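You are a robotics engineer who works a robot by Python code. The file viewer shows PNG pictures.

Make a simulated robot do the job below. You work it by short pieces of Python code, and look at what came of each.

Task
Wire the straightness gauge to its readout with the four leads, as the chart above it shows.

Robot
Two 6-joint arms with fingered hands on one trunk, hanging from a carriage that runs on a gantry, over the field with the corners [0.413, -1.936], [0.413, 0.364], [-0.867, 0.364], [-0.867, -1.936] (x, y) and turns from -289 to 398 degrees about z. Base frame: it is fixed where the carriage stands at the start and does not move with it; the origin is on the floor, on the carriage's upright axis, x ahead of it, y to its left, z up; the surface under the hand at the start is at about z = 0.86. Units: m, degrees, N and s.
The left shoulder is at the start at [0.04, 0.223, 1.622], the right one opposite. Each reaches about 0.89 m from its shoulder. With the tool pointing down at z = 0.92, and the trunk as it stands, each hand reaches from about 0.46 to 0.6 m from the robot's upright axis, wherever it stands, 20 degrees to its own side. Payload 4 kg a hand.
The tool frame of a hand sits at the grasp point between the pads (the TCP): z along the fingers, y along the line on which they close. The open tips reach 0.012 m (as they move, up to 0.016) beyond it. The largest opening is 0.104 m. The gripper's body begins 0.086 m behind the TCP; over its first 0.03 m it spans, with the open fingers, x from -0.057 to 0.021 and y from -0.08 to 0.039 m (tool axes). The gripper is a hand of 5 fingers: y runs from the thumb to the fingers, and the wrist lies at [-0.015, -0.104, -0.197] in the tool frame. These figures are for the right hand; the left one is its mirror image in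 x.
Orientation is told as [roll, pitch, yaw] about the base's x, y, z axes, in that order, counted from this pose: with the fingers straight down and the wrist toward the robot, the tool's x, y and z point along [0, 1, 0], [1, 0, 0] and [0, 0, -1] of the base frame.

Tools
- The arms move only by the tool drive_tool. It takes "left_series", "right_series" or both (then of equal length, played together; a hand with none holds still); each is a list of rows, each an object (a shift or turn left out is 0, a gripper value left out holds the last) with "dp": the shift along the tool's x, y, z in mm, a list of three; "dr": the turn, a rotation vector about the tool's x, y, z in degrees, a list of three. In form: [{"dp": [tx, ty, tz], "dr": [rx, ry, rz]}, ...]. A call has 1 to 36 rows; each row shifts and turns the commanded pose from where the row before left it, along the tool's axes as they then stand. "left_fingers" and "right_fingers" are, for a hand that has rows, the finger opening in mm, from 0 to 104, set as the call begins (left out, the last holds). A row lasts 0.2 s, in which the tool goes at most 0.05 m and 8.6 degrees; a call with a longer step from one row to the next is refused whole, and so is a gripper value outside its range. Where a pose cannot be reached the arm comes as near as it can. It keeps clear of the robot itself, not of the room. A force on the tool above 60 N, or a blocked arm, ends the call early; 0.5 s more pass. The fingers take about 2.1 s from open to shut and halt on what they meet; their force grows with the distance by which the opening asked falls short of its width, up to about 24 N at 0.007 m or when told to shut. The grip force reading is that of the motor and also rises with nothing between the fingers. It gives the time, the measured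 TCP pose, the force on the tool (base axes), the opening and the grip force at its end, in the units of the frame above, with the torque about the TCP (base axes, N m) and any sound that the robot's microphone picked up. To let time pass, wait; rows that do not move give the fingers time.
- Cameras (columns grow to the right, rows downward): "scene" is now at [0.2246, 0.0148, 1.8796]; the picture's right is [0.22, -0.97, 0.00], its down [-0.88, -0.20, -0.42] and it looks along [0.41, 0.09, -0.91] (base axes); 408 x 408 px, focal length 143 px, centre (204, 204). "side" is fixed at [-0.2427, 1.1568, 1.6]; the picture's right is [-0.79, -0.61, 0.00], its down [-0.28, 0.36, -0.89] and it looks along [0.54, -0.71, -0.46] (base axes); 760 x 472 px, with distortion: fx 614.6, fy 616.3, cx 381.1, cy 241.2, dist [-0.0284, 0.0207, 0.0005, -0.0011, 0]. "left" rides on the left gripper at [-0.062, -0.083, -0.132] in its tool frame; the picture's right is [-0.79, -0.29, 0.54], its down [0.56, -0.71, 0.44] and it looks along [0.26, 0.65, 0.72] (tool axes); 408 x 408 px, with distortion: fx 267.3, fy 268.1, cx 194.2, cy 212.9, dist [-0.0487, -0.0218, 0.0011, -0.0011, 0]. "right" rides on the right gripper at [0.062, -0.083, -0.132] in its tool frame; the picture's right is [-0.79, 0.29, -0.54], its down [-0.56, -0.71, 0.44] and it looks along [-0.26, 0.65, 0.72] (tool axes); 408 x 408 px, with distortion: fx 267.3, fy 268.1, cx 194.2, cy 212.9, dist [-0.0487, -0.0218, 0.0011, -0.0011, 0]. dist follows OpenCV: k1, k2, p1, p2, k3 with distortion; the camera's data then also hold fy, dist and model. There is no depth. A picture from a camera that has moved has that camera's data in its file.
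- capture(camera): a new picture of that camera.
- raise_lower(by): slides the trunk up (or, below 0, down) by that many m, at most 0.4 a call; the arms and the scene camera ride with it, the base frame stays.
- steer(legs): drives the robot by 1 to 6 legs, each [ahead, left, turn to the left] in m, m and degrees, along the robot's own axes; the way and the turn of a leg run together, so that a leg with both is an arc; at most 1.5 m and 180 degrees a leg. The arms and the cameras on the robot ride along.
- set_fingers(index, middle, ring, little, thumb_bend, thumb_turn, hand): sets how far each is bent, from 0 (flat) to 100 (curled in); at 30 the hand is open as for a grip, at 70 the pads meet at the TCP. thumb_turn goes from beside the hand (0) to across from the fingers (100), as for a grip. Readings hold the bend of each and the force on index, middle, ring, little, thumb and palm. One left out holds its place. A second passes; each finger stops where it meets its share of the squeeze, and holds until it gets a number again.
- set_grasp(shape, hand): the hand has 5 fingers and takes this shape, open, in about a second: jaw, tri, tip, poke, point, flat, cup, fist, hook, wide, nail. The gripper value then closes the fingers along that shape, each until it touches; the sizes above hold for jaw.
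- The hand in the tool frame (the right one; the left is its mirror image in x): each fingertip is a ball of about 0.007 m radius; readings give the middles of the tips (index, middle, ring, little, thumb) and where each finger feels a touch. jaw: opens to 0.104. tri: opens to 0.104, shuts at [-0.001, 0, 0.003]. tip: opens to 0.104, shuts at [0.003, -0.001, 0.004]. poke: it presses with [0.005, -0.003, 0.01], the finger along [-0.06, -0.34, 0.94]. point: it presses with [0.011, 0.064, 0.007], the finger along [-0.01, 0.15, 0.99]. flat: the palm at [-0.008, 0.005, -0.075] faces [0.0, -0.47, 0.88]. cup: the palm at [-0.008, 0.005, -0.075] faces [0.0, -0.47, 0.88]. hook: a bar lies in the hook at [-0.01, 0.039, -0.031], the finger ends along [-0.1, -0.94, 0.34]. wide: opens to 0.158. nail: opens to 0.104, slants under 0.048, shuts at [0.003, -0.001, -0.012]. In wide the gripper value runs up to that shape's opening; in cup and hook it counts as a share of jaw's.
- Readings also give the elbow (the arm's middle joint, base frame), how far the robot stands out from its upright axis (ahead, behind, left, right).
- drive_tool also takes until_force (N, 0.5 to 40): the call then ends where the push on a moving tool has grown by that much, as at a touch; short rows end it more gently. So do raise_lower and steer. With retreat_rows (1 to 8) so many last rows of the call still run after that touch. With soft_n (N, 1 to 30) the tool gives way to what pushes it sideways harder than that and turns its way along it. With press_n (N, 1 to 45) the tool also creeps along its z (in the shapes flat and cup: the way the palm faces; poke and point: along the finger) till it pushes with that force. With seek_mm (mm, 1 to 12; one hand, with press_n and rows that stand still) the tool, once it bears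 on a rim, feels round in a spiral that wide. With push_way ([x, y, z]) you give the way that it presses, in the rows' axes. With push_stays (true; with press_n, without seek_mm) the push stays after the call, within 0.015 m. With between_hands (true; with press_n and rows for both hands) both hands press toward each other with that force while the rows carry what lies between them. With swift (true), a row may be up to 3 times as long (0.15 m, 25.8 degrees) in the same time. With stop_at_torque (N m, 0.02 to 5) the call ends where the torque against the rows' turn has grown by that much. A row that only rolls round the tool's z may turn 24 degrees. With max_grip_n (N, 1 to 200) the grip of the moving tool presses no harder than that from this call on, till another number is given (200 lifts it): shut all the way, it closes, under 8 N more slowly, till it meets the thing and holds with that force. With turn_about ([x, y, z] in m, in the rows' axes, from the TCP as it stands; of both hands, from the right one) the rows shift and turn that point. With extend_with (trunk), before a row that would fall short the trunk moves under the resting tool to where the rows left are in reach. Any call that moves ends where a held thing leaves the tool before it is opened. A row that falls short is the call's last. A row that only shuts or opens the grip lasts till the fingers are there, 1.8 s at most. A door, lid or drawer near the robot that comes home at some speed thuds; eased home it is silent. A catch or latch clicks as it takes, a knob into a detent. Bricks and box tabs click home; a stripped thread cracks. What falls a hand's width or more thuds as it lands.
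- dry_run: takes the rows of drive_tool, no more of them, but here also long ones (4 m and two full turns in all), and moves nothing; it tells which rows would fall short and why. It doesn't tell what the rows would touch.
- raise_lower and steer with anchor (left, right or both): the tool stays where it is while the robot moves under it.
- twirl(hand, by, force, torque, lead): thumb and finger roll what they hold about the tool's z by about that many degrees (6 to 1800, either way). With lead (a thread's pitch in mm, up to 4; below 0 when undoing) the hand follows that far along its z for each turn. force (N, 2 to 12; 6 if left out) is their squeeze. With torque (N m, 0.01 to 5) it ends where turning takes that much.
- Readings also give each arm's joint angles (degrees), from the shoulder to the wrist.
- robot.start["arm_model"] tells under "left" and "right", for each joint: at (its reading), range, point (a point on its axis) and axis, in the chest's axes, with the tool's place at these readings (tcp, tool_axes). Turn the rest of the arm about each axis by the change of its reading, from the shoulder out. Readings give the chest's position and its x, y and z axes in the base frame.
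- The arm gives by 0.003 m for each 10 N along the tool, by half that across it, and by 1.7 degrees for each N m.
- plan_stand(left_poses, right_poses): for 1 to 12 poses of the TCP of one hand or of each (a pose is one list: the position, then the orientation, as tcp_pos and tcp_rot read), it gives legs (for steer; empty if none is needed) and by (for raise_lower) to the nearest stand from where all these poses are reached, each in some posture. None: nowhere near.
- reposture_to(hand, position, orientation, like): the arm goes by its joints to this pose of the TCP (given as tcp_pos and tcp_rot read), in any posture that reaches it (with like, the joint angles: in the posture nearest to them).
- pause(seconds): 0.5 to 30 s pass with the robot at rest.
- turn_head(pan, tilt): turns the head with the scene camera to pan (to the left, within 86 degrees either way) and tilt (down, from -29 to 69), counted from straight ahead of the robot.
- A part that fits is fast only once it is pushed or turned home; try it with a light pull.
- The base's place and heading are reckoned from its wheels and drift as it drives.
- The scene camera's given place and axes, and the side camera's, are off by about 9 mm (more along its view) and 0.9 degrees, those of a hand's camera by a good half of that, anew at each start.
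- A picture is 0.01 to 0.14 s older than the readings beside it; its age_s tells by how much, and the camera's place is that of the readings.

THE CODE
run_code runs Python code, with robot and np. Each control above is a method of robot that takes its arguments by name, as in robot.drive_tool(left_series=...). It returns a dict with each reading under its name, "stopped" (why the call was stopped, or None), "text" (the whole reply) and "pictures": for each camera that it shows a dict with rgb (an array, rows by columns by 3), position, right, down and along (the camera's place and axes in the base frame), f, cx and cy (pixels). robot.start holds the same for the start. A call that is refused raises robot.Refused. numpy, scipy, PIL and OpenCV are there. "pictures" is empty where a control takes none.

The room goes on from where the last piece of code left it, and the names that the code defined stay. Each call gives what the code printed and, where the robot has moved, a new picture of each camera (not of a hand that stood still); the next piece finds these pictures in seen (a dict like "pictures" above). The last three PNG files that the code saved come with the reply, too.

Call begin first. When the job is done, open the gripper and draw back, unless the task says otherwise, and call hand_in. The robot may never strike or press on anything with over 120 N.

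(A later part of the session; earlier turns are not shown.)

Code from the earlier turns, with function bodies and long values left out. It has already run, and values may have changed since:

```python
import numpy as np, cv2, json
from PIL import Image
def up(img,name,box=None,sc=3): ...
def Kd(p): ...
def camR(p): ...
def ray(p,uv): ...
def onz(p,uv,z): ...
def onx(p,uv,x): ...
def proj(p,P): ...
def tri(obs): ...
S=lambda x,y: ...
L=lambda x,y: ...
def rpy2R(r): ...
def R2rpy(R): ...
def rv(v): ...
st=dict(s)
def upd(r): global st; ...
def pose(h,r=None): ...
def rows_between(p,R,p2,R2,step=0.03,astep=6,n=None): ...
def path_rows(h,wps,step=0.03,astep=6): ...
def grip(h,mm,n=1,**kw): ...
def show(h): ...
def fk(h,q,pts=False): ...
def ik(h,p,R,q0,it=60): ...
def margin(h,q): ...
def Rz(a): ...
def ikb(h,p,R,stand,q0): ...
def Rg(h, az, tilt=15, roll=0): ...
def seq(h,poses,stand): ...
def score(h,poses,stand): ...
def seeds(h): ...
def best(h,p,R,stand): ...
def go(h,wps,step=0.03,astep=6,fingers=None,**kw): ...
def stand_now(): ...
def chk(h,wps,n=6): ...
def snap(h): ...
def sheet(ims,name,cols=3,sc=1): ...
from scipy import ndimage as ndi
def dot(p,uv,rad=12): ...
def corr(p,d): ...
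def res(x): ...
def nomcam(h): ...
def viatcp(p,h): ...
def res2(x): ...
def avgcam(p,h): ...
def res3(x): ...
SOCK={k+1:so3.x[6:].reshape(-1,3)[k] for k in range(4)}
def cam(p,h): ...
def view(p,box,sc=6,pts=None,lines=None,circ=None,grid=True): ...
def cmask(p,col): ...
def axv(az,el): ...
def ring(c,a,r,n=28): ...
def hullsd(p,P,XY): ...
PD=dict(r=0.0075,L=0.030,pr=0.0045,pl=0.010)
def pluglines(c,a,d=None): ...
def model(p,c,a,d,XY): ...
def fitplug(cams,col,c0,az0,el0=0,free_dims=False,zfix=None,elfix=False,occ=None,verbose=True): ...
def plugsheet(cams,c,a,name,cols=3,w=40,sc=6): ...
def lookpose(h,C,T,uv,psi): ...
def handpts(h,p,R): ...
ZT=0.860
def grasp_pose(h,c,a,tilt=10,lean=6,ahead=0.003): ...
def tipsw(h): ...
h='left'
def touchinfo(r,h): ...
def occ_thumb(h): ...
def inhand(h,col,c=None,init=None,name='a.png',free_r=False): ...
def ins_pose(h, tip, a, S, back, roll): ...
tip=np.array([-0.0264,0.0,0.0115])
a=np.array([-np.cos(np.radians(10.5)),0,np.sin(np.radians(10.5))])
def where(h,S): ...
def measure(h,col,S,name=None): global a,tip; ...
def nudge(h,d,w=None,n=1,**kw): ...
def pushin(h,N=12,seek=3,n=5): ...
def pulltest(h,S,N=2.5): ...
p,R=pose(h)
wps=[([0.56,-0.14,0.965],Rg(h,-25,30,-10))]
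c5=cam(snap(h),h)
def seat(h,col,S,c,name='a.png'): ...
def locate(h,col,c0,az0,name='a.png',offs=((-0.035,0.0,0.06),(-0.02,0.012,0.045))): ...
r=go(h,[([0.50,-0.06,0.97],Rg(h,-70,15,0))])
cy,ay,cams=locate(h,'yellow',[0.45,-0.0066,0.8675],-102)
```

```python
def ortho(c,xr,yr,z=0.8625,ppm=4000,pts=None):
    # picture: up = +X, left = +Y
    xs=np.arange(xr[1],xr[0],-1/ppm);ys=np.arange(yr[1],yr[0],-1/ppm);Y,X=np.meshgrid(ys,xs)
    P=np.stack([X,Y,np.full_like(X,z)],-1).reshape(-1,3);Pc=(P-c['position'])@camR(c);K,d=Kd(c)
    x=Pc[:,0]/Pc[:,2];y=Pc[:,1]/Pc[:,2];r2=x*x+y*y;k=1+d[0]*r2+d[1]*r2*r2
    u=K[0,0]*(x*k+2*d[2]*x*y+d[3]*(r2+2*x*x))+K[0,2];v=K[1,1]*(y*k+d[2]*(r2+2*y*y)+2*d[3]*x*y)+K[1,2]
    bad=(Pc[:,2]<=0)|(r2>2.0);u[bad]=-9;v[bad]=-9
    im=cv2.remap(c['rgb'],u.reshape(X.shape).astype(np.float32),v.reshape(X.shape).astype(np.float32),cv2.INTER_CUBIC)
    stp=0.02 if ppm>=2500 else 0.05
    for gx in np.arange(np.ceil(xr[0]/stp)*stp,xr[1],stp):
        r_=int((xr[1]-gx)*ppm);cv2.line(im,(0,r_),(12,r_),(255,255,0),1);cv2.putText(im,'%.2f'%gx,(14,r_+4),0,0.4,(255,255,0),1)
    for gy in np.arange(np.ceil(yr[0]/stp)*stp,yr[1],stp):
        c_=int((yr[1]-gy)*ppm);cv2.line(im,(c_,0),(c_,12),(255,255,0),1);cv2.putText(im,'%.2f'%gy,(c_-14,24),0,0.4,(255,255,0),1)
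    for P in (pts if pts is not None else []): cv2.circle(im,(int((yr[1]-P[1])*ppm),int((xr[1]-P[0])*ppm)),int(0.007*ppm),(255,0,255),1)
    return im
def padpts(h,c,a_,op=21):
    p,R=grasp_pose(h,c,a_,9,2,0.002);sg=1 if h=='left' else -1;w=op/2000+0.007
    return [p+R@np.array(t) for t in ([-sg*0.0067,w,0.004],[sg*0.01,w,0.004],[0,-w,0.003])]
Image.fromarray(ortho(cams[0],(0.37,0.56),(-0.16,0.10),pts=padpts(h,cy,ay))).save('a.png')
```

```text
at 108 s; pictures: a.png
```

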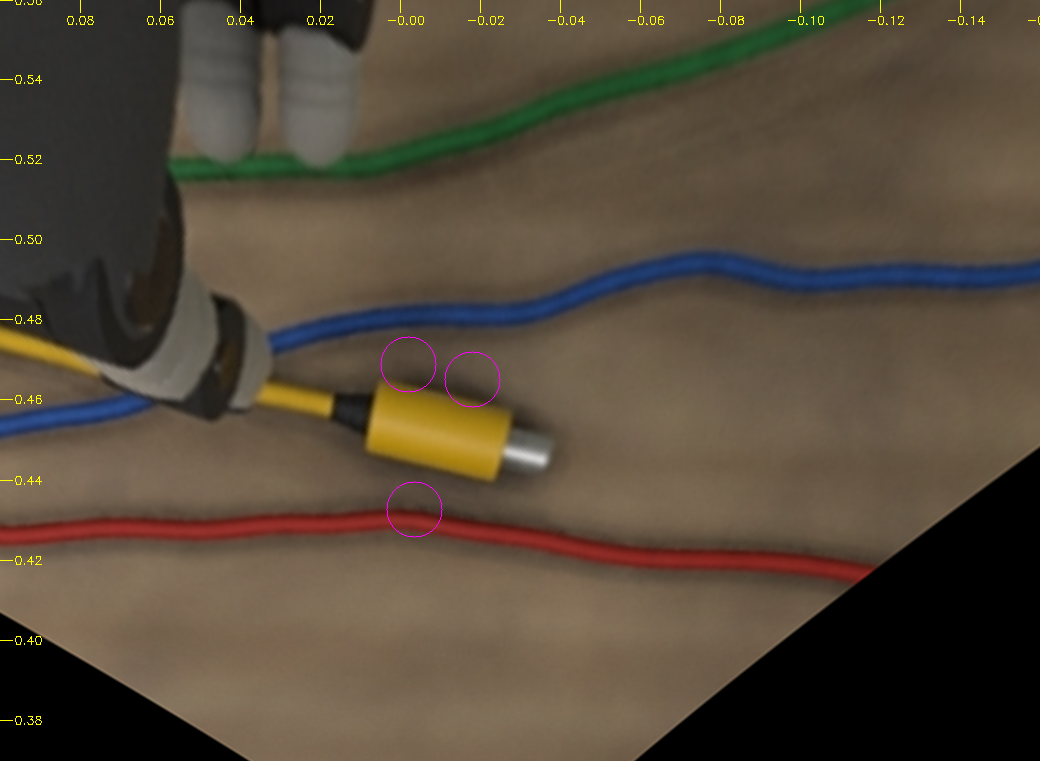

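```python
Rs=Rg(h,-90,5,8)
wps=[([0.448,-0.07,0.90],Rs)];print(chk(h,wps+[([0.448,-0.07,0.872],Rs),([0.39,-0.07,0.872],Rs)]))
r=go(h,wps,fingers=8);r=grip(h,8)
r=go(h,[([0.448,-0.07,0.879],Rs)],step=0.007,until_force=3)
r=go(h,[([0.448,-0.07,0.868],Rs)],step=0.0015,until_force=2);touchinfo(r,h)
r=nudge(h,[-58,0,0.2],n=12,until_force=6);touchinfo(r,h)
r=nudge(h,[6,0,0],n=2);r=nudge(h,[0,0,40],n=3)
cy,ay,cams=locate(h,'yellow',cy,-103,name=None or 'b.png')
Image.fromarray(ortho(cams[0],(0.35,0.56),(-0.16,0.10),pts=padpts(h,cy,ay))).save('a.png')
```

```text
[(True, 19, [-31.0, 35.0, 0.0, 95.0, 8.0, -21.0, 40.0]), (True, 18, [-28.0, 32.0, 0.0, 90.0, 11.0, -18.0, 33.0]), (True, 12, [-37.0, 32.0, 0.0, 92.0, -7.0, -12.0, 52.0])]
STOPPED: stopped in row 5 (left hand): the force on the tool changed by as much as was asked; the commanded pose now lies on the row's line, as far along as the tool got
left_tcp_pos: [0.4474, -0.0709, 0.8749]
left_tcp_rot: [-5.0, -8.2, 0.2]
left_wrist_torque: [0.0, -0.02, 0.0]
left_opening: 0.0073
left_grasp_force: 0.2
left_finger forces: [0.0, 0.0, 0.0, 0.0, 0.3, 0.0]
left_fingertips: [[-0.0062, 0.0107, 0.0043], [0.01, 0.0108, 0.0037], [0.0261, -0.0075, -0.0551], [0.0421, -0.0097, -0.0626], [0.0, -0.0133, 0.0024]]
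left_touch: [-, -, -, -, [-0.0032, -0.0151, 0.0119]]
stopped in row 5 (left hand): the force on the tool changed by as much as was asked; the commanded pose now lies on the row's line, as far along as the tool got
left_tcp_pos: [0.3884, -0.0694, 0.8746]
left_tcp_rot: [-5.0, -8.2, 0.2]
left_wrist_torque: [-0.02, 0.02, 0.01]
left_opening: 0.0074
left_grasp_force: 0.0
left_finger forces: [0.0, 0.1, 0.0, 0.0, 0.0, 0.0]
left_fingertips: [[-0.0062, 0.0107, 0.0043], [0.01, 0.0108, 0.0037], [0.0261, -0.0075, -0.0551], [0.0421, -0.0097, -0.0626], [0.0005, -0.0115, 0.0029]]
yellow [ 449.32   -8.12  867.3  -103.3     0.      7.55   32.01] rms 0.191
at 120 s; pictures: scene, side, b.png, a.png
```

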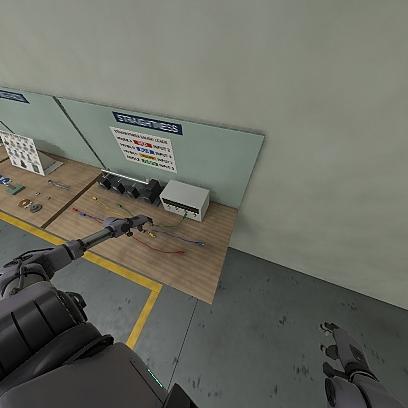

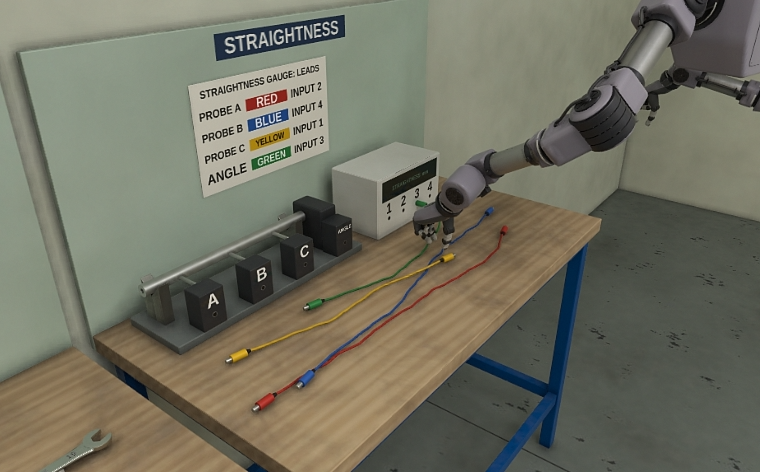

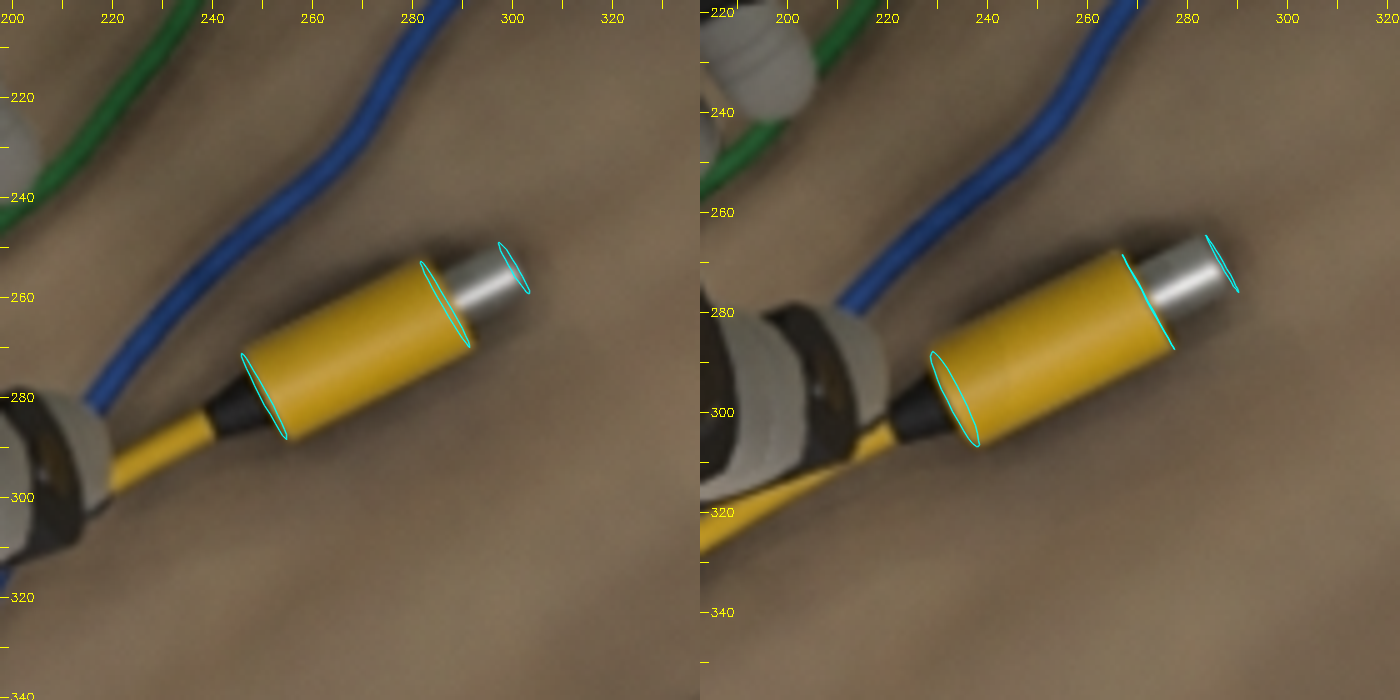

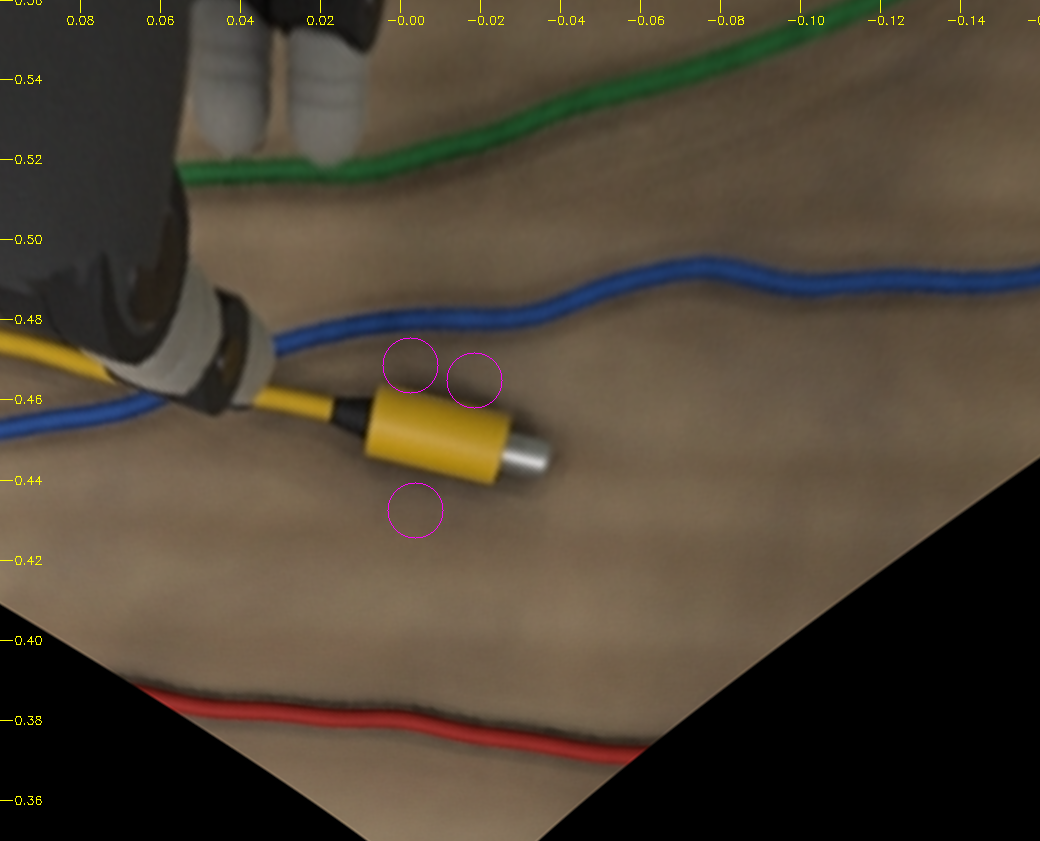

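```python
def descend(h,c,a_,op=23,tilt=9,lean=2,off=(0,0,0)):
    pg,R=grasp_pose(h,[c[0],c[1],ZT+0.0075],a_,tilt,lean,0.0025);pg=pg+off
    k=chk(h,[(pg+[0,0,0.025],R),(pg,R)]);print(k)
    assert all(x[0] for x in k)
    go(h,[(pg+[0,0,0.025],R)],step=0.012,fingers=op)
    r=go(h,[(pg+[0,0,0.011],R)],step=0.005,until_force=3)
    if r['stopped']: touchinfo(r,h);return False
    r=go(h,[(pg+[0,0,-0.003],R)],step=0.0015,until_force=2.5)
    print('at',pose(h)[0],'aim',pg,st[h+'_finger forces'],[l for l in r['text'].split('\n') if 'touch' in l])
    return pose(h)[0][2]<0.8755
def close_lift(h,N=16):
    r=grip(h,0,max_grip_n=10);r=grip(h,0,max_grip_n=N);touchinfo(r,h)
    p,R=pose(h);r=go(h,[(p+[0,0,0.012],R),(p+[0,0,0.05],R)],step=0.008);upd(robot.pause(seconds=0.5))
    print(st[h+'_finger forces'],st[h+'_opening'])
ok=descend(h,cy,ay,22)
if ok:
    close_lift(h);e,c=measure(h,'yellow',SOCK[1],'a.png')
```

```text
[(True, 22, [-29.0, 52.0, 0.0, 88.0, 73.0, -22.0, -13.0]), (True, 22, [-24.0, 48.0, 0.0, 83.0, 76.0, -24.0, -22.0])]
STOPPED: stopped in row 8 (left hand): the force on the tool changed by as much as was asked; the commanded pose now lies on the row's line, as far along as the tool got
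at [ 0.4489 -0.0082  0.8742] aim [ 0.4495 -0.007   0.8705] [0.0, 0.9, 0.1, 0.0, 0.0, 0.0] ['left_touch: [-, [0.0139, 0.0154, 0.0122], -, -, -]']
left_tcp_pos: [0.4488, -0.0083, 0.8742]
left_tcp_rot: [-8.9, -2.2, -13.3]
left_mean force: [-0.37, -0.05, 0.38]
left_wrist_torque: [0.0, -0.03, 0.0]
left_opening: 0.0097
left_grasp_force: 16.2
left_finger forces: [7.9, 7.2, 0.1, 0.0, 14.9, 0.1]
left_fingertips: [[-0.0062, 0.0108, 0.0038], [0.0101, 0.012, 0.0043], [0.0274, -0.0049, -0.0651], [0.0431, -0.0071, -0.0703], [0.0007, -0.0142, 0.0029]]
left_touch: [[-0.0062, 0.0069, 0.004], [0.0103, 0.0074, 0.004], -, -, [0.0007, -0.0091, 0.0035]]
[8.2, 7.2, 0.0, 0.1, 14.9, 0.1] 0.0104
in hand [ 1.9  -0.    7.22 10.55  0.03  7.51] tip [-25.6   0.   12.3] rms 0.055
 cam-avg tip-socket [-209.8    0.7    4.5] axis [-55.8  -1.6]
at 129 s; pictures: scene, left, side, a.png
```

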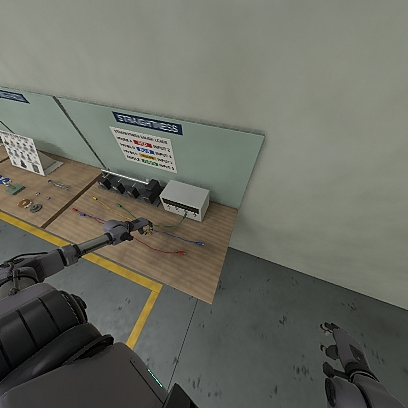

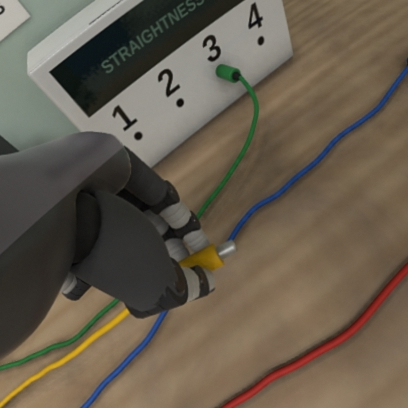

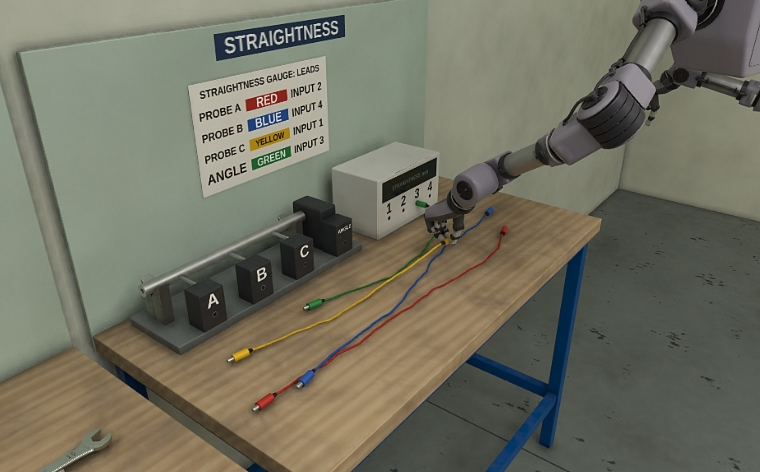

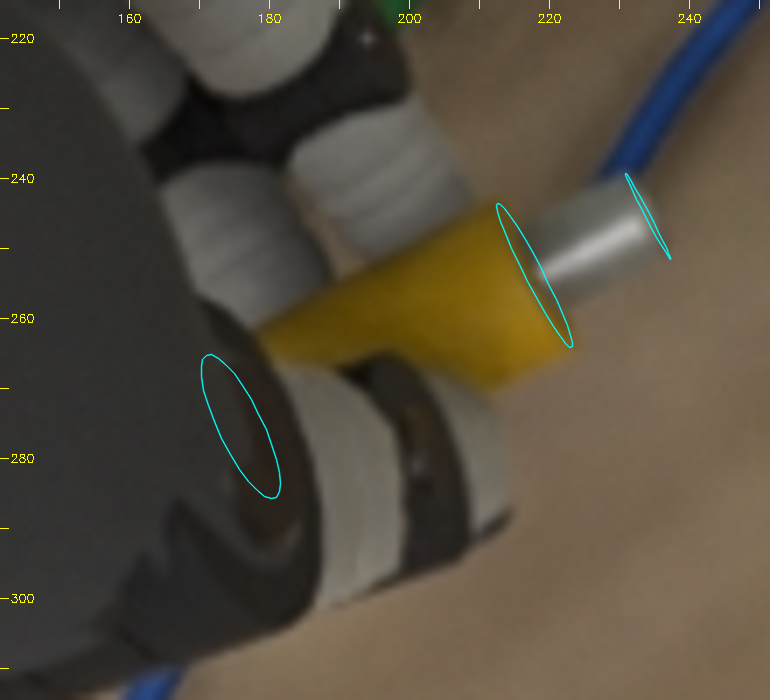

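```python
YS=[]
def y_est(h):
    tp=np.array(st[h+'_fingertips']);v=((tp[0,1]+tp[1,1])/2+tp[4,1])/2
    if not YS or abs(YS[-1]-v)>1e-6: YS.append(v)
    return float(np.mean(YS))
def measure(h,col,S,name=None):
    global tip,a
    c=cam(snap(h),h);c['tips']=c['tips']*[1,0,1]+[0,y_est(h),0]
    tip,a,xh=inhand(h,col,c,name=name)
    e=(c['tcp']+c['R']@tip-S)*1000;print(' cam-avg tip-socket',e.round(1),'axis',np.degrees((c['R']@a)[1:]).round(1))
    return e,c
def approach(h,col,S,roll,via,name='a.png'):
    wps=via+[ins_pose(h,tip,a,S,0.04,roll)]
    k=chk(h,wps+[ins_pose(h,tip,a,S,-0.012,roll)]);print(k)
    assert all(x[0] and x[1]>3 for x in k)
    r=go(h,wps,step=0.02,astep=5)
    if r['stopped']: return False
    upd(robot.pause(seconds=0.5));print(st[h+'_mean force']);e,c40=measure(h,col,S,name)
    approach.c40=c40
    r=go(h,[ins_pose(h,tip,a,S,0.007,roll)],step=0.005,until_force=3)
    if r['stopped']: touchinfo(r,h);return False
    e,c=measure(h,col,S)
    nudge(h,[2,-e[1],-e[2]]);where(h,S)
    return True
def touch(h,S):
    r=nudge(h,[12,0,0],n=12,until_force=3);print(r.get('heard'));return where(h,S)
y_est(h)
ok=approach(h,'yellow',SOCK[1],10,[([0.47,-0.03,0.935],Rg(h,-70,9,0)),([0.52,-0.035,0.93],Rg(h,-30,9,-6))])
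if ok: e=touch(h,SOCK[1])
```

```text
[(True, 18, [-30.0, 44.0, 0.0, 99.0, 10.0, -36.0, 65.0]), (True, 39, [-9.0, 30.0, 0.0, 90.0, -0.0, -68.0, 87.0]), (True, 39, [12.0, 23.0, 0.0, 67.0, -6.0, -76.0, 106.0]), (True, 39, [25.0, 21.0, 0.0, 49.0, -10.0, -70.0, 104.0])]
[-0.04, 0.09, -0.02]
in hand [ 1.57 -0.94  6.28 11.07  0.14  7.51] tip [-25.9  -0.9  11.7] rms 0.083
 cam-avg tip-socket [-39.6  -0.5   1.1] axis [ 0.1 -0.7]
in hand [ 1.67 -0.94  6.32 11.37  0.18  7.51] tip [-25.8  -0.9  11.8] rms 0.085
 cam-avg tip-socket [-7.7  0.2 -0.9] axis [ 0.  -0.5]
tip-socket mm [-5.9 -0.   0.3] axis deg [ 0.1 -0.4] F [-0.04, 0.09, -0.02] [0.1, 1.1, -0.2] fingers [7.5, 6.9, 0.0, 0.0, 14.1, 0.0]
STOPPED: stopped in row 12 (left hand): the force on the tool changed by as much as was asked; the commanded pose now lies on the row's line, as far along as the tool got
None
tip-socket mm [ 3.   0.2 -0.3] axis deg [ 0.1 -0.5] F [-0.04, 0.09, -0.02] [-1.3, -0.2, -0.5] fingers [7.3, 7.2, 0.0, 0.1, 14.1, 0.1]
at 140 s; pictures: scene, left, side, a.png
```

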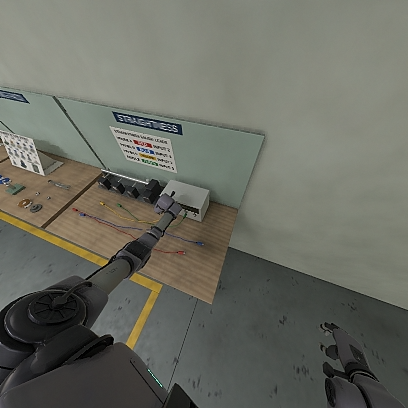

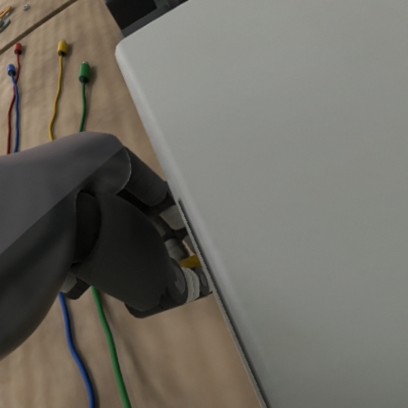

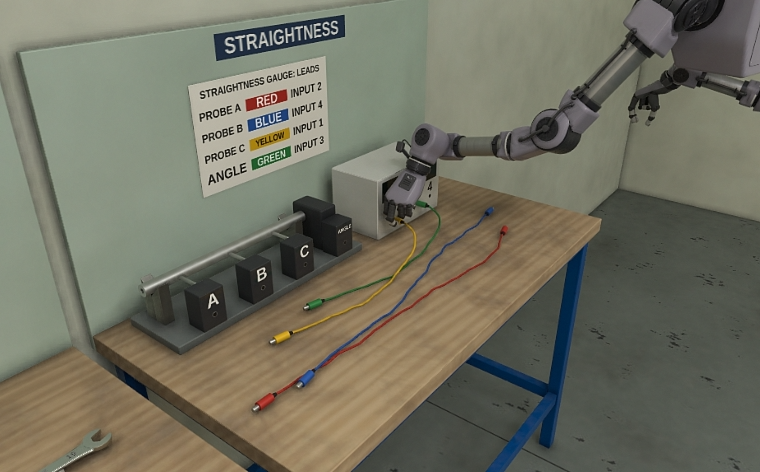

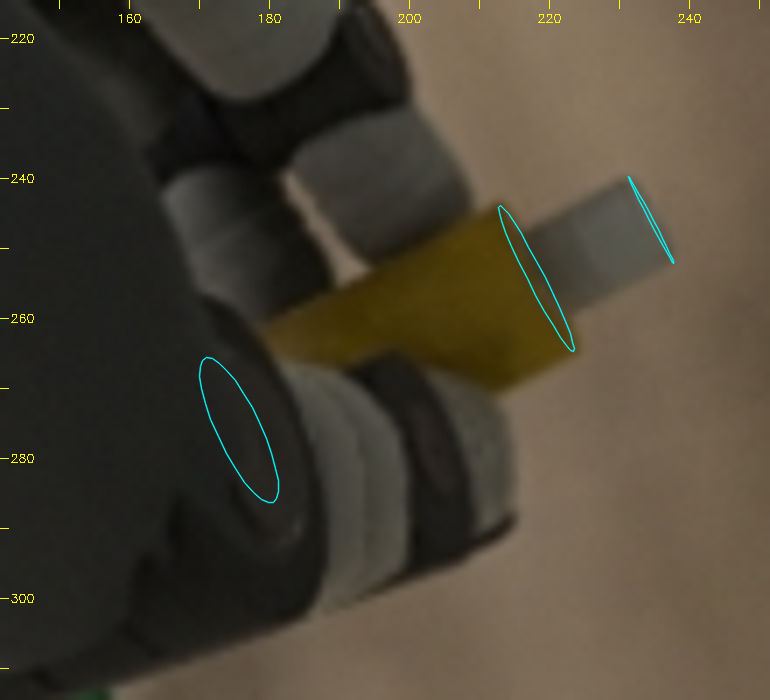

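```python
def home(h,S,N=12,seek=3):
    r=pushin(h,N,seek);print([l for l in r['text'].split('\n') if 'heard' in l or 'went since' in l]);e=where(h,S)
    return ('snap' in r['text']),e
def pulltest(h,S,N=2.0):
    x0=pose(h)[0][0];tot=0
    for i in range(7):
        F=upd(robot.pause(seconds=0.5))[h+'_mean force']
        print(round((pose(h)[0][0]-x0)*1000,1),F,end=' | ')
        if F[0]>N: break
        d=float(np.clip((N+0.8-F[0])*0.4,0.6,2.5));r=nudge(h,[-d,0,0]);tot+=d
        if 'heard' in r['text']: print('HEARD',r.get('heard'))
    print();return F[0],tot
def release(h,S):
    F,tot=pulltest(h,S)
    if F<2.0: print('pull test failed');return False
    nudge(h,[3.2,0,0],n=3);upd(robot.pause(seconds=0.5));where(h,S)
    nudge(h,[-1.5,0,0],n=2);grip(h,29);print(st[h+'_finger forces'],st[h+'_opening'])
    p,R=pose(h)
    r=go(h,[(p-0.028*R[:,2]+[-0.002,0,0],R),(p+[-0.04,0,0.05],R)],step=0.006,until_force=4)
    YS.clear()
    return not r['stopped']
sn,e=home(h,SOCK[1])
if sn and e[0]>9 and release(h,SOCK[1]):
    r=go(h,[([0.56,-0.03,0.97],Rg(h,-25,30,-10))]);upd(robot.pause(seconds=0.5))
    c5=cam(snap(h),h);seat(h,'yellow',SOCK[1],c5)
```

```text
STOPPED: stopped in row 5 (left hand): it sank and bears again, or is held from two sides; the commanded pose is now the measured one
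['the left tool went since the first touch: [0.0081, 0.0002, 0.0012]', 'heard: snap']
tip-socket mm [12.2 -0.3  0.5] axis deg [-1.4 -1.5] F [-5.96, -1.03, 0.83] [-6.4, 0.7, 0.8] fingers [7.5, 6.9, 0.1, 0.0, 14.2, 0.0]
0.0 [-6.14, -0.46, 0.4] | 0.4 [-1.43, -0.6, -1.37] | -0.1 [2.37, -0.69, -2.8] | 
tip-socket mm [13.  -0.6  2.3] axis deg [-1.3 -1.3] F [-2.57, -1.59, -1.0] [-2.5, -2.3, -1.2] fingers [6.8, 6.9, 0.1, 0.0, 14.1, 0.1]
[0.1, 0.0, 0.0, 0.0, 0.1, 0.0] 0.0283
yellow [638.11 -35.1  909.68  -0.95  -0.     7.48  31.99] rms 0.163
front of body - face, mm: [ 1.  -0.1 -0. ]
at 167 s; pictures: scene, left, side, a.png
```

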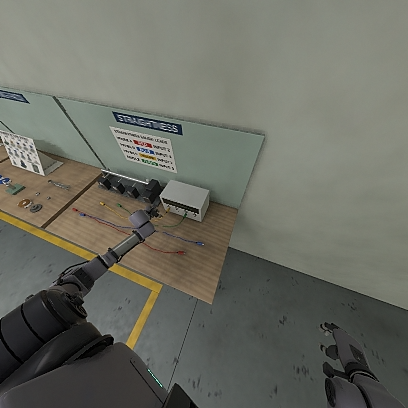

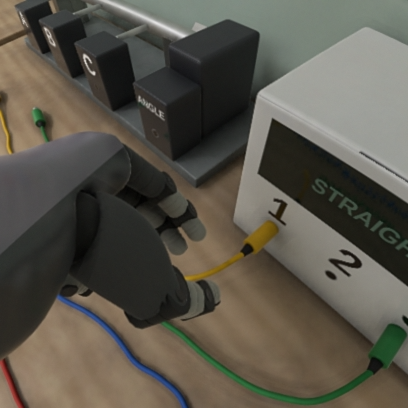

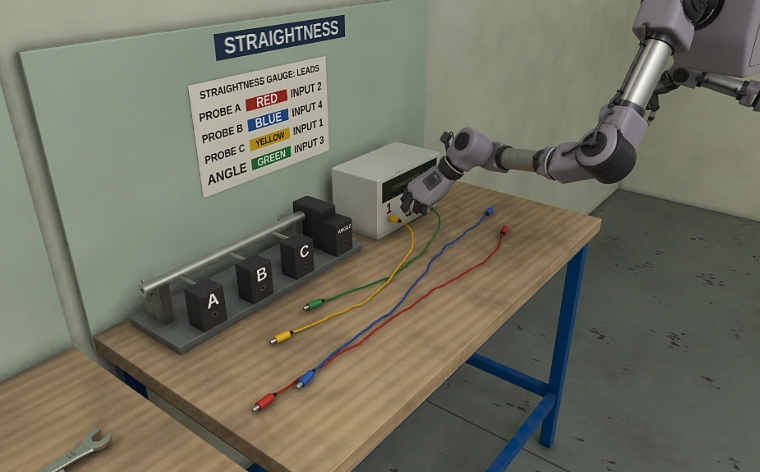

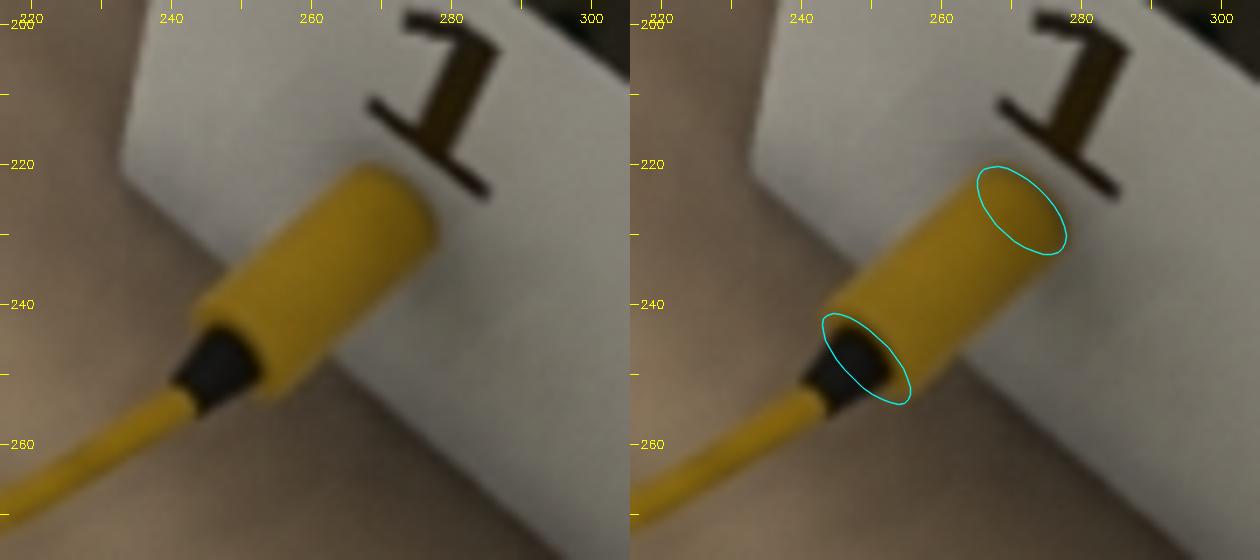

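```python
wps=[([0.51,-0.12,0.975],Rg(h,-50,15,0)),([0.50,-0.27,0.95],Rg(h,-86,9,2))];print(chk(h,wps))
r=go(h,wps);upd(robot.pause(seconds=0.5))
def blob(c,col,near,z=0.8673,rad=0.06):
    M=ndi.distance_transform_edt(cmask(c,col)>0.5);Y,X=np.mgrid[:408,:408];u=proj(c,np.array(near))[0]
    d=(np.array(near)-c['position'])@camR(c)[:,2];M=M*(np.hypot(X-u[0],Y-u[1])<rad/d*c['f'])
    k=M>0.72*M.max();P=np.array([onz(c,(x,y),z) for x,y in zip(X[k],Y[k])])
    w,v=np.linalg.eigh(np.cov(P[:,:2].T));return P.mean(0),np.degrees(np.arctan2(v[1,1],v[0,1]))
c=cam(snap(h),h);c0,az=blob(c,'blue',[0.5,-0.325,0.867]);az=az if az<0 else az-180;print(c0,az)
cb,ab,cams=locate(h,'blue',c0,az)
```

```text
[(True, 37, [-17.0, 26.0, 0.0, 107.0, -5.0, -61.0, 75.0]), (True, 27, [-11.0, 4.0, 0.0, 107.0, -2.0, -57.0, 25.0])]
[ 0.5048 -0.3228  0.8673] -83.03290593219461
blue [ 504.79 -323.37  867.3   -83.49    0.      7.55   32.01] rms 0.139
at 173 s; pictures: scene, left, side, a.png
```

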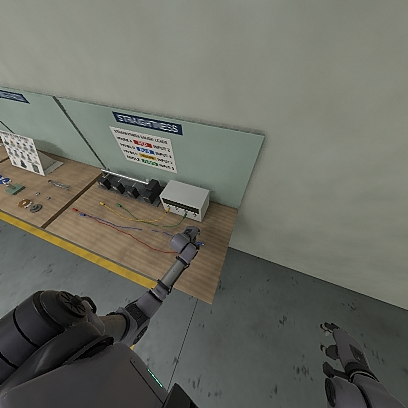

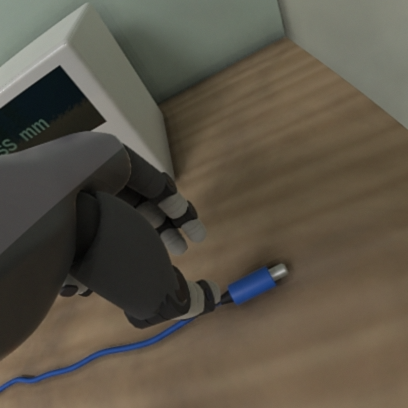

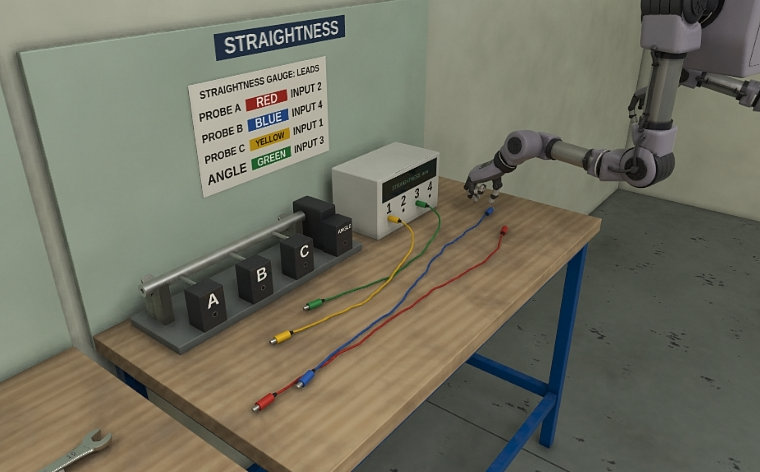

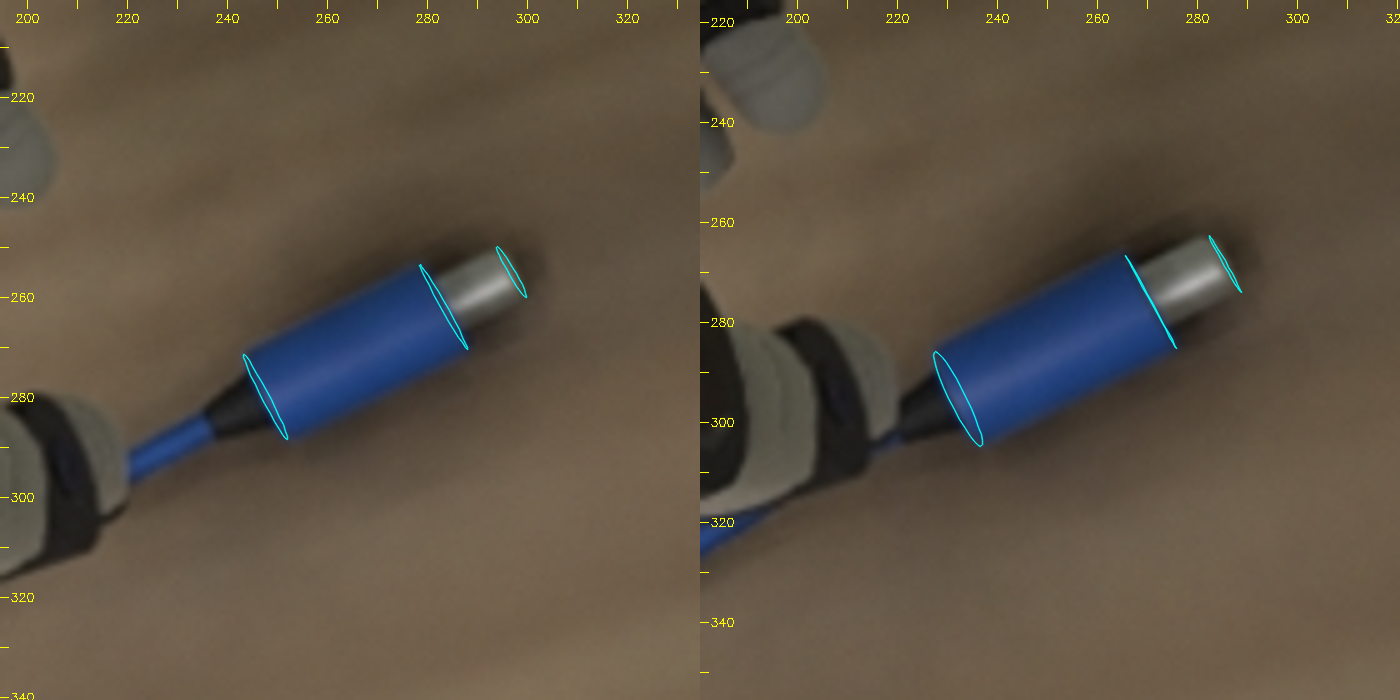

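```python
ok=descend(h,cb,ab,24)
if ok:
    close_lift(h);YS.clear();e,c=measure(h,'blue',SOCK[4],'b.png')
    ok=min(st[h+'_finger forces'][:2])>3 and abs(tip[0]+0.026)<0.004
if ok: ok=approach(h,'blue',SOCK[4],6,[([0.53,-0.28,0.93],Rg(h,-45,9,-3))])
if ok: e=touch(h,SOCK[4])
```

```text
[(True, 18, [-7.0, -5.0, 0.0, 92.0, -14.0, -47.0, 28.0]), (True, 18, [-6.0, -5.0, 0.0, 87.0, -15.0, -42.0, 29.0])]
STOPPED: stopped in row 9 (left hand): the force on the tool changed by as much as was asked; the commanded pose now lies on the row's line, as far along as the tool got
at [ 0.5058 -0.3215  0.8716] aim [ 0.5046 -0.3222  0.8705] [0.0, 1.0, 0.0, 0.1, 0.0, 0.0] ['left_touch: [-, [0.0138, 0.0168, 0.012], -, -, -]']
left_tcp_pos: [0.5052, -0.3203, 0.8736]
left_tcp_rot: [-9.0, -2.0, 6.4]
left_mean force: [0.2, 0.08, 2.19]
left_wrist_torque: [-0.02, -0.03, 0.01]
left_opening: 0.0087
left_grasp_force: 15.5
left_finger forces: [9.3, 6.4, 0.0, 0.0, 15.3, 0.0]
left_fingertips: [[-0.0063, 0.0103, 0.0059], [0.0104, 0.0099, 0.0045], [0.0268, -0.0065, -0.0633], [0.0414, -0.0087, -0.0676], [-0.0002, -0.0146, 0.0027]]
left_touch: [[-0.0066, 0.005, 0.0051], [0.0107, 0.0056, 0.0031], -, -, [-0.0001, -0.0102, 0.0032]]
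[8.5, 6.1, 0.1, 0.0, 14.8, 0.0] 0.0082
in hand [ 0.02 -2.6   6.4  12.9   0.15  7.5 ] tip [-27.3  -2.5  12.6] rms 0.062
 cam-avg tip-socket [-146.7 -120.     5. ] axis [-56.8  -3.9]
[(True, 17, [1.0, -6.0, 0.0, 89.0, -33.0, -67.0, 69.0]), (True, 18, [17.0, -1.0, 0.0, 66.0, -35.0, -81.0, 115.0]), (True, 22, [27.0, 0.0, 0.0, 50.0, -34.0, -77.0, 117.0])]
[-0.39, -0.14, -0.19]
in hand [ 0.19 -2.64  6.31 13.24  0.17  7.5 ] tip [-27.1  -2.6  12.7] rms 0.086
 cam-avg tip-socket [-39.8   0.8   1.1] axis [ 0.3 -0.4]
in hand [ 0.19 -2.64  6.32 12.93  0.15  7.5 ] tip [-27.1  -2.6  12.6] rms 0.08
 cam-avg tip-socket [-8.3  1.1  0.4] axis [-0.1  0.4]
tip-socket mm [-7.2 -0.8 -0.5] axis deg [-0.1  0.3] F [-0.39, -0.14, -0.19] [0.6, -0.2, -0.9] fingers [9.2, 5.6, 0.0, 0.1, 15.2, 0.1]
STOPPED: stopped in row 10 (left hand): the force on the tool changed by as much as was asked; the commanded pose now lies on the row's line, as far along as the tool got
None
tip-socket mm [1.9 0.6 0.3] axis deg [-0.1  0.3] F [-0.39, -0.14, -0.19] [-0.1, 0.8, 0.3] fingers [9.3, 6.0, 0.0, 0.0, 15.2, 0.0]
at 191 s; pictures: scene, left, side, b.png, a.png
```

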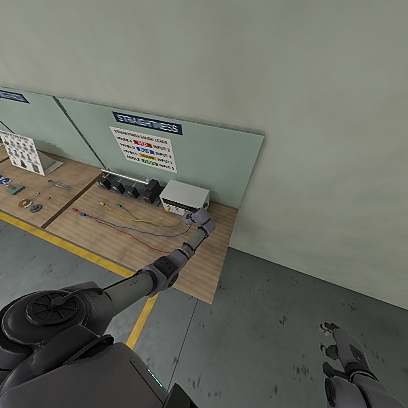

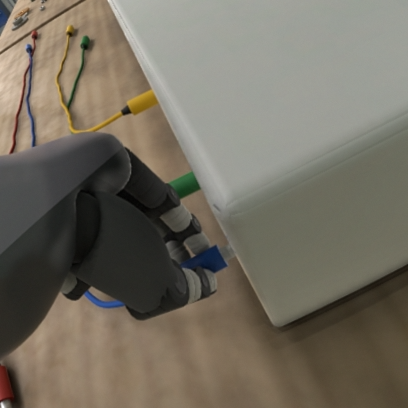

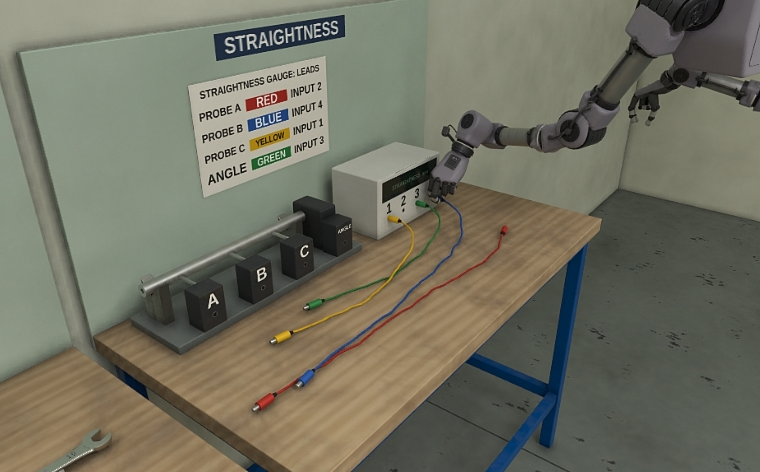

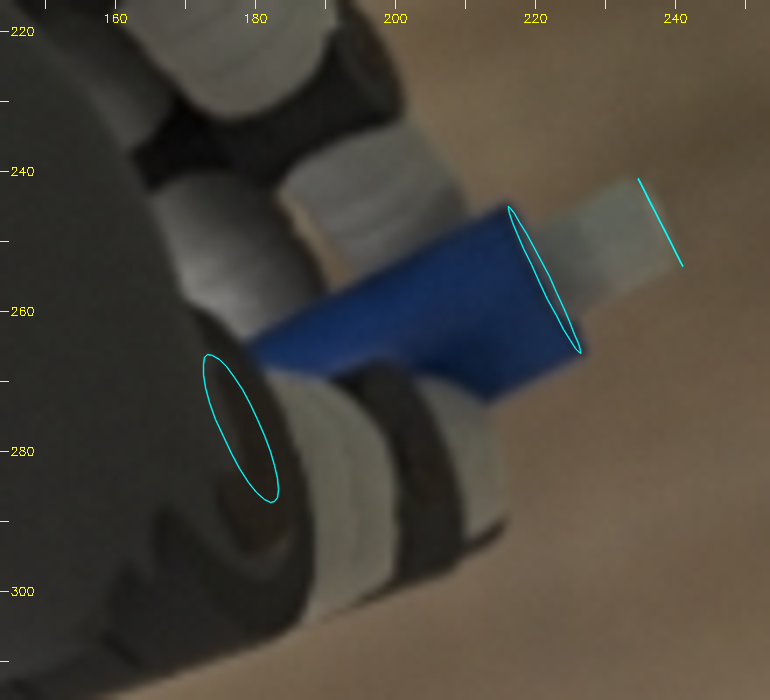

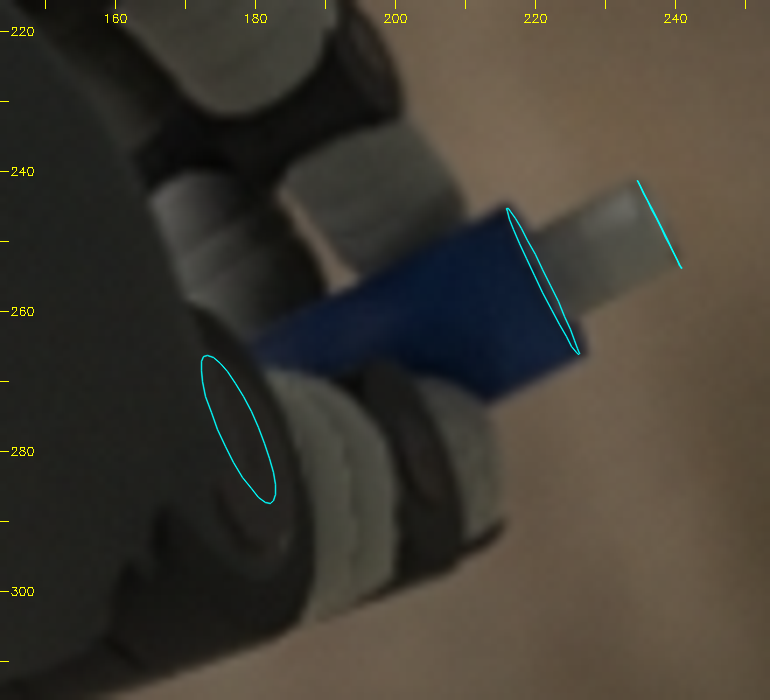

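```python
sn,e=home(h,SOCK[4])
if sn and e[0]>9 and release(h,SOCK[4]):
    r=go(h,[([0.56,-0.21,0.975],Rg(h,-25,30,-10))]);upd(robot.pause(seconds=0.5))
    c5=cam(snap(h),h);seat(h,'blue',SOCK[4],c5)
```

```text
['the left tool went since the first touch: [0.0057, 0.0027, 0.0025]']
tip-socket mm [7.7 2.7 1. ] axis deg [-1.2 -1.3] F [-5.73, -0.58, 0.97] [-10.5, -0.4, 1.7] fingers [7.6, 7.1, 0.1, 0.0, 15.6, 0.1]
at 208 s; pictures: scene, left, side
```

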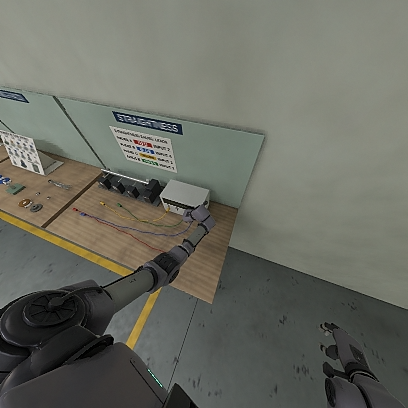

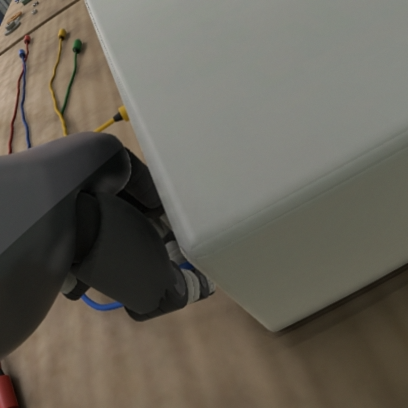

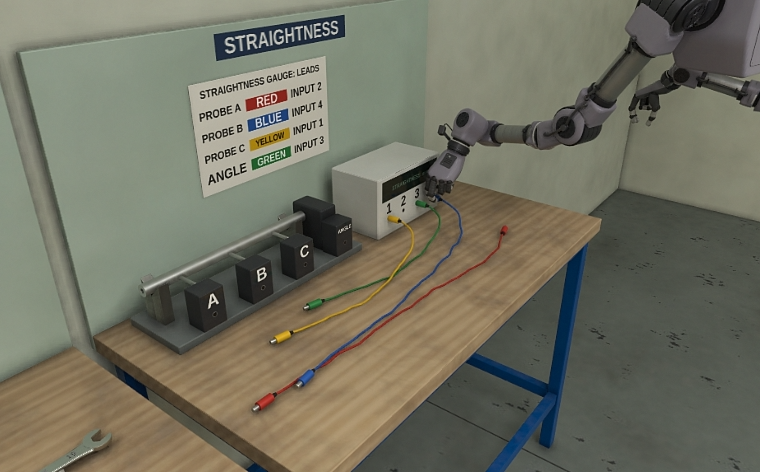

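```python
r=upd(robot.pause(seconds=1));touchinfo(r,h);where(h,SOCK[4])
c=cam(snap(h),h);print((c['tcp']+c['R']@tip-SOCK[4])*1000)
cc=c['tcp']+c['R']@(tip-a*0.028)
Image.fromarray(view(c,(140,210,260,320),7,lines=pluglines(cc,c['R']@a))).save('a.png')
up(robot.capture(camera='side')['pictures']['side']['rgb'],'b.png',(380,140,480,240),8)
```

```text
left_tcp_pos: [0.6322, -0.2254, 0.9163]
left_tcp_rot: [-11.6, 6.8, 88.8]
left_mean force: [-10.36, 0.05, 1.73]
left_wrist_torque: [0.01, 0.0, -0.08]
left_opening: 0.0078
left_grasp_force: 15.6
left_finger forces: [7.7, 6.8, 0.1, 0.0, 15.6, 0.0]
left_fingertips: [[-0.0059, 0.0092, 0.0044], [0.0104, 0.0099, 0.0045], [0.0273, -0.0041, -0.0662], [0.0427, -0.0077, -0.0701], [-0.0001, -0.0152, 0.0022]]
left_touch: [[-0.0059, 0.004, 0.0062], [0.01, 0.0049, 0.0041], -, -, [0.0003, -0.0093, 0.0044]]
tip-socket mm [7.6 2.6 0.9] axis deg [-1.2 -1.3] F [-10.36, 0.05, 1.73] [-11.0, 0.0, 1.3] fingers [7.7, 6.8, 0.1, 0.0, 15.6, 0.0]
[7.9747 2.395  0.3849]
at 209 s; pictures: scene, side, a.png, b.png
```

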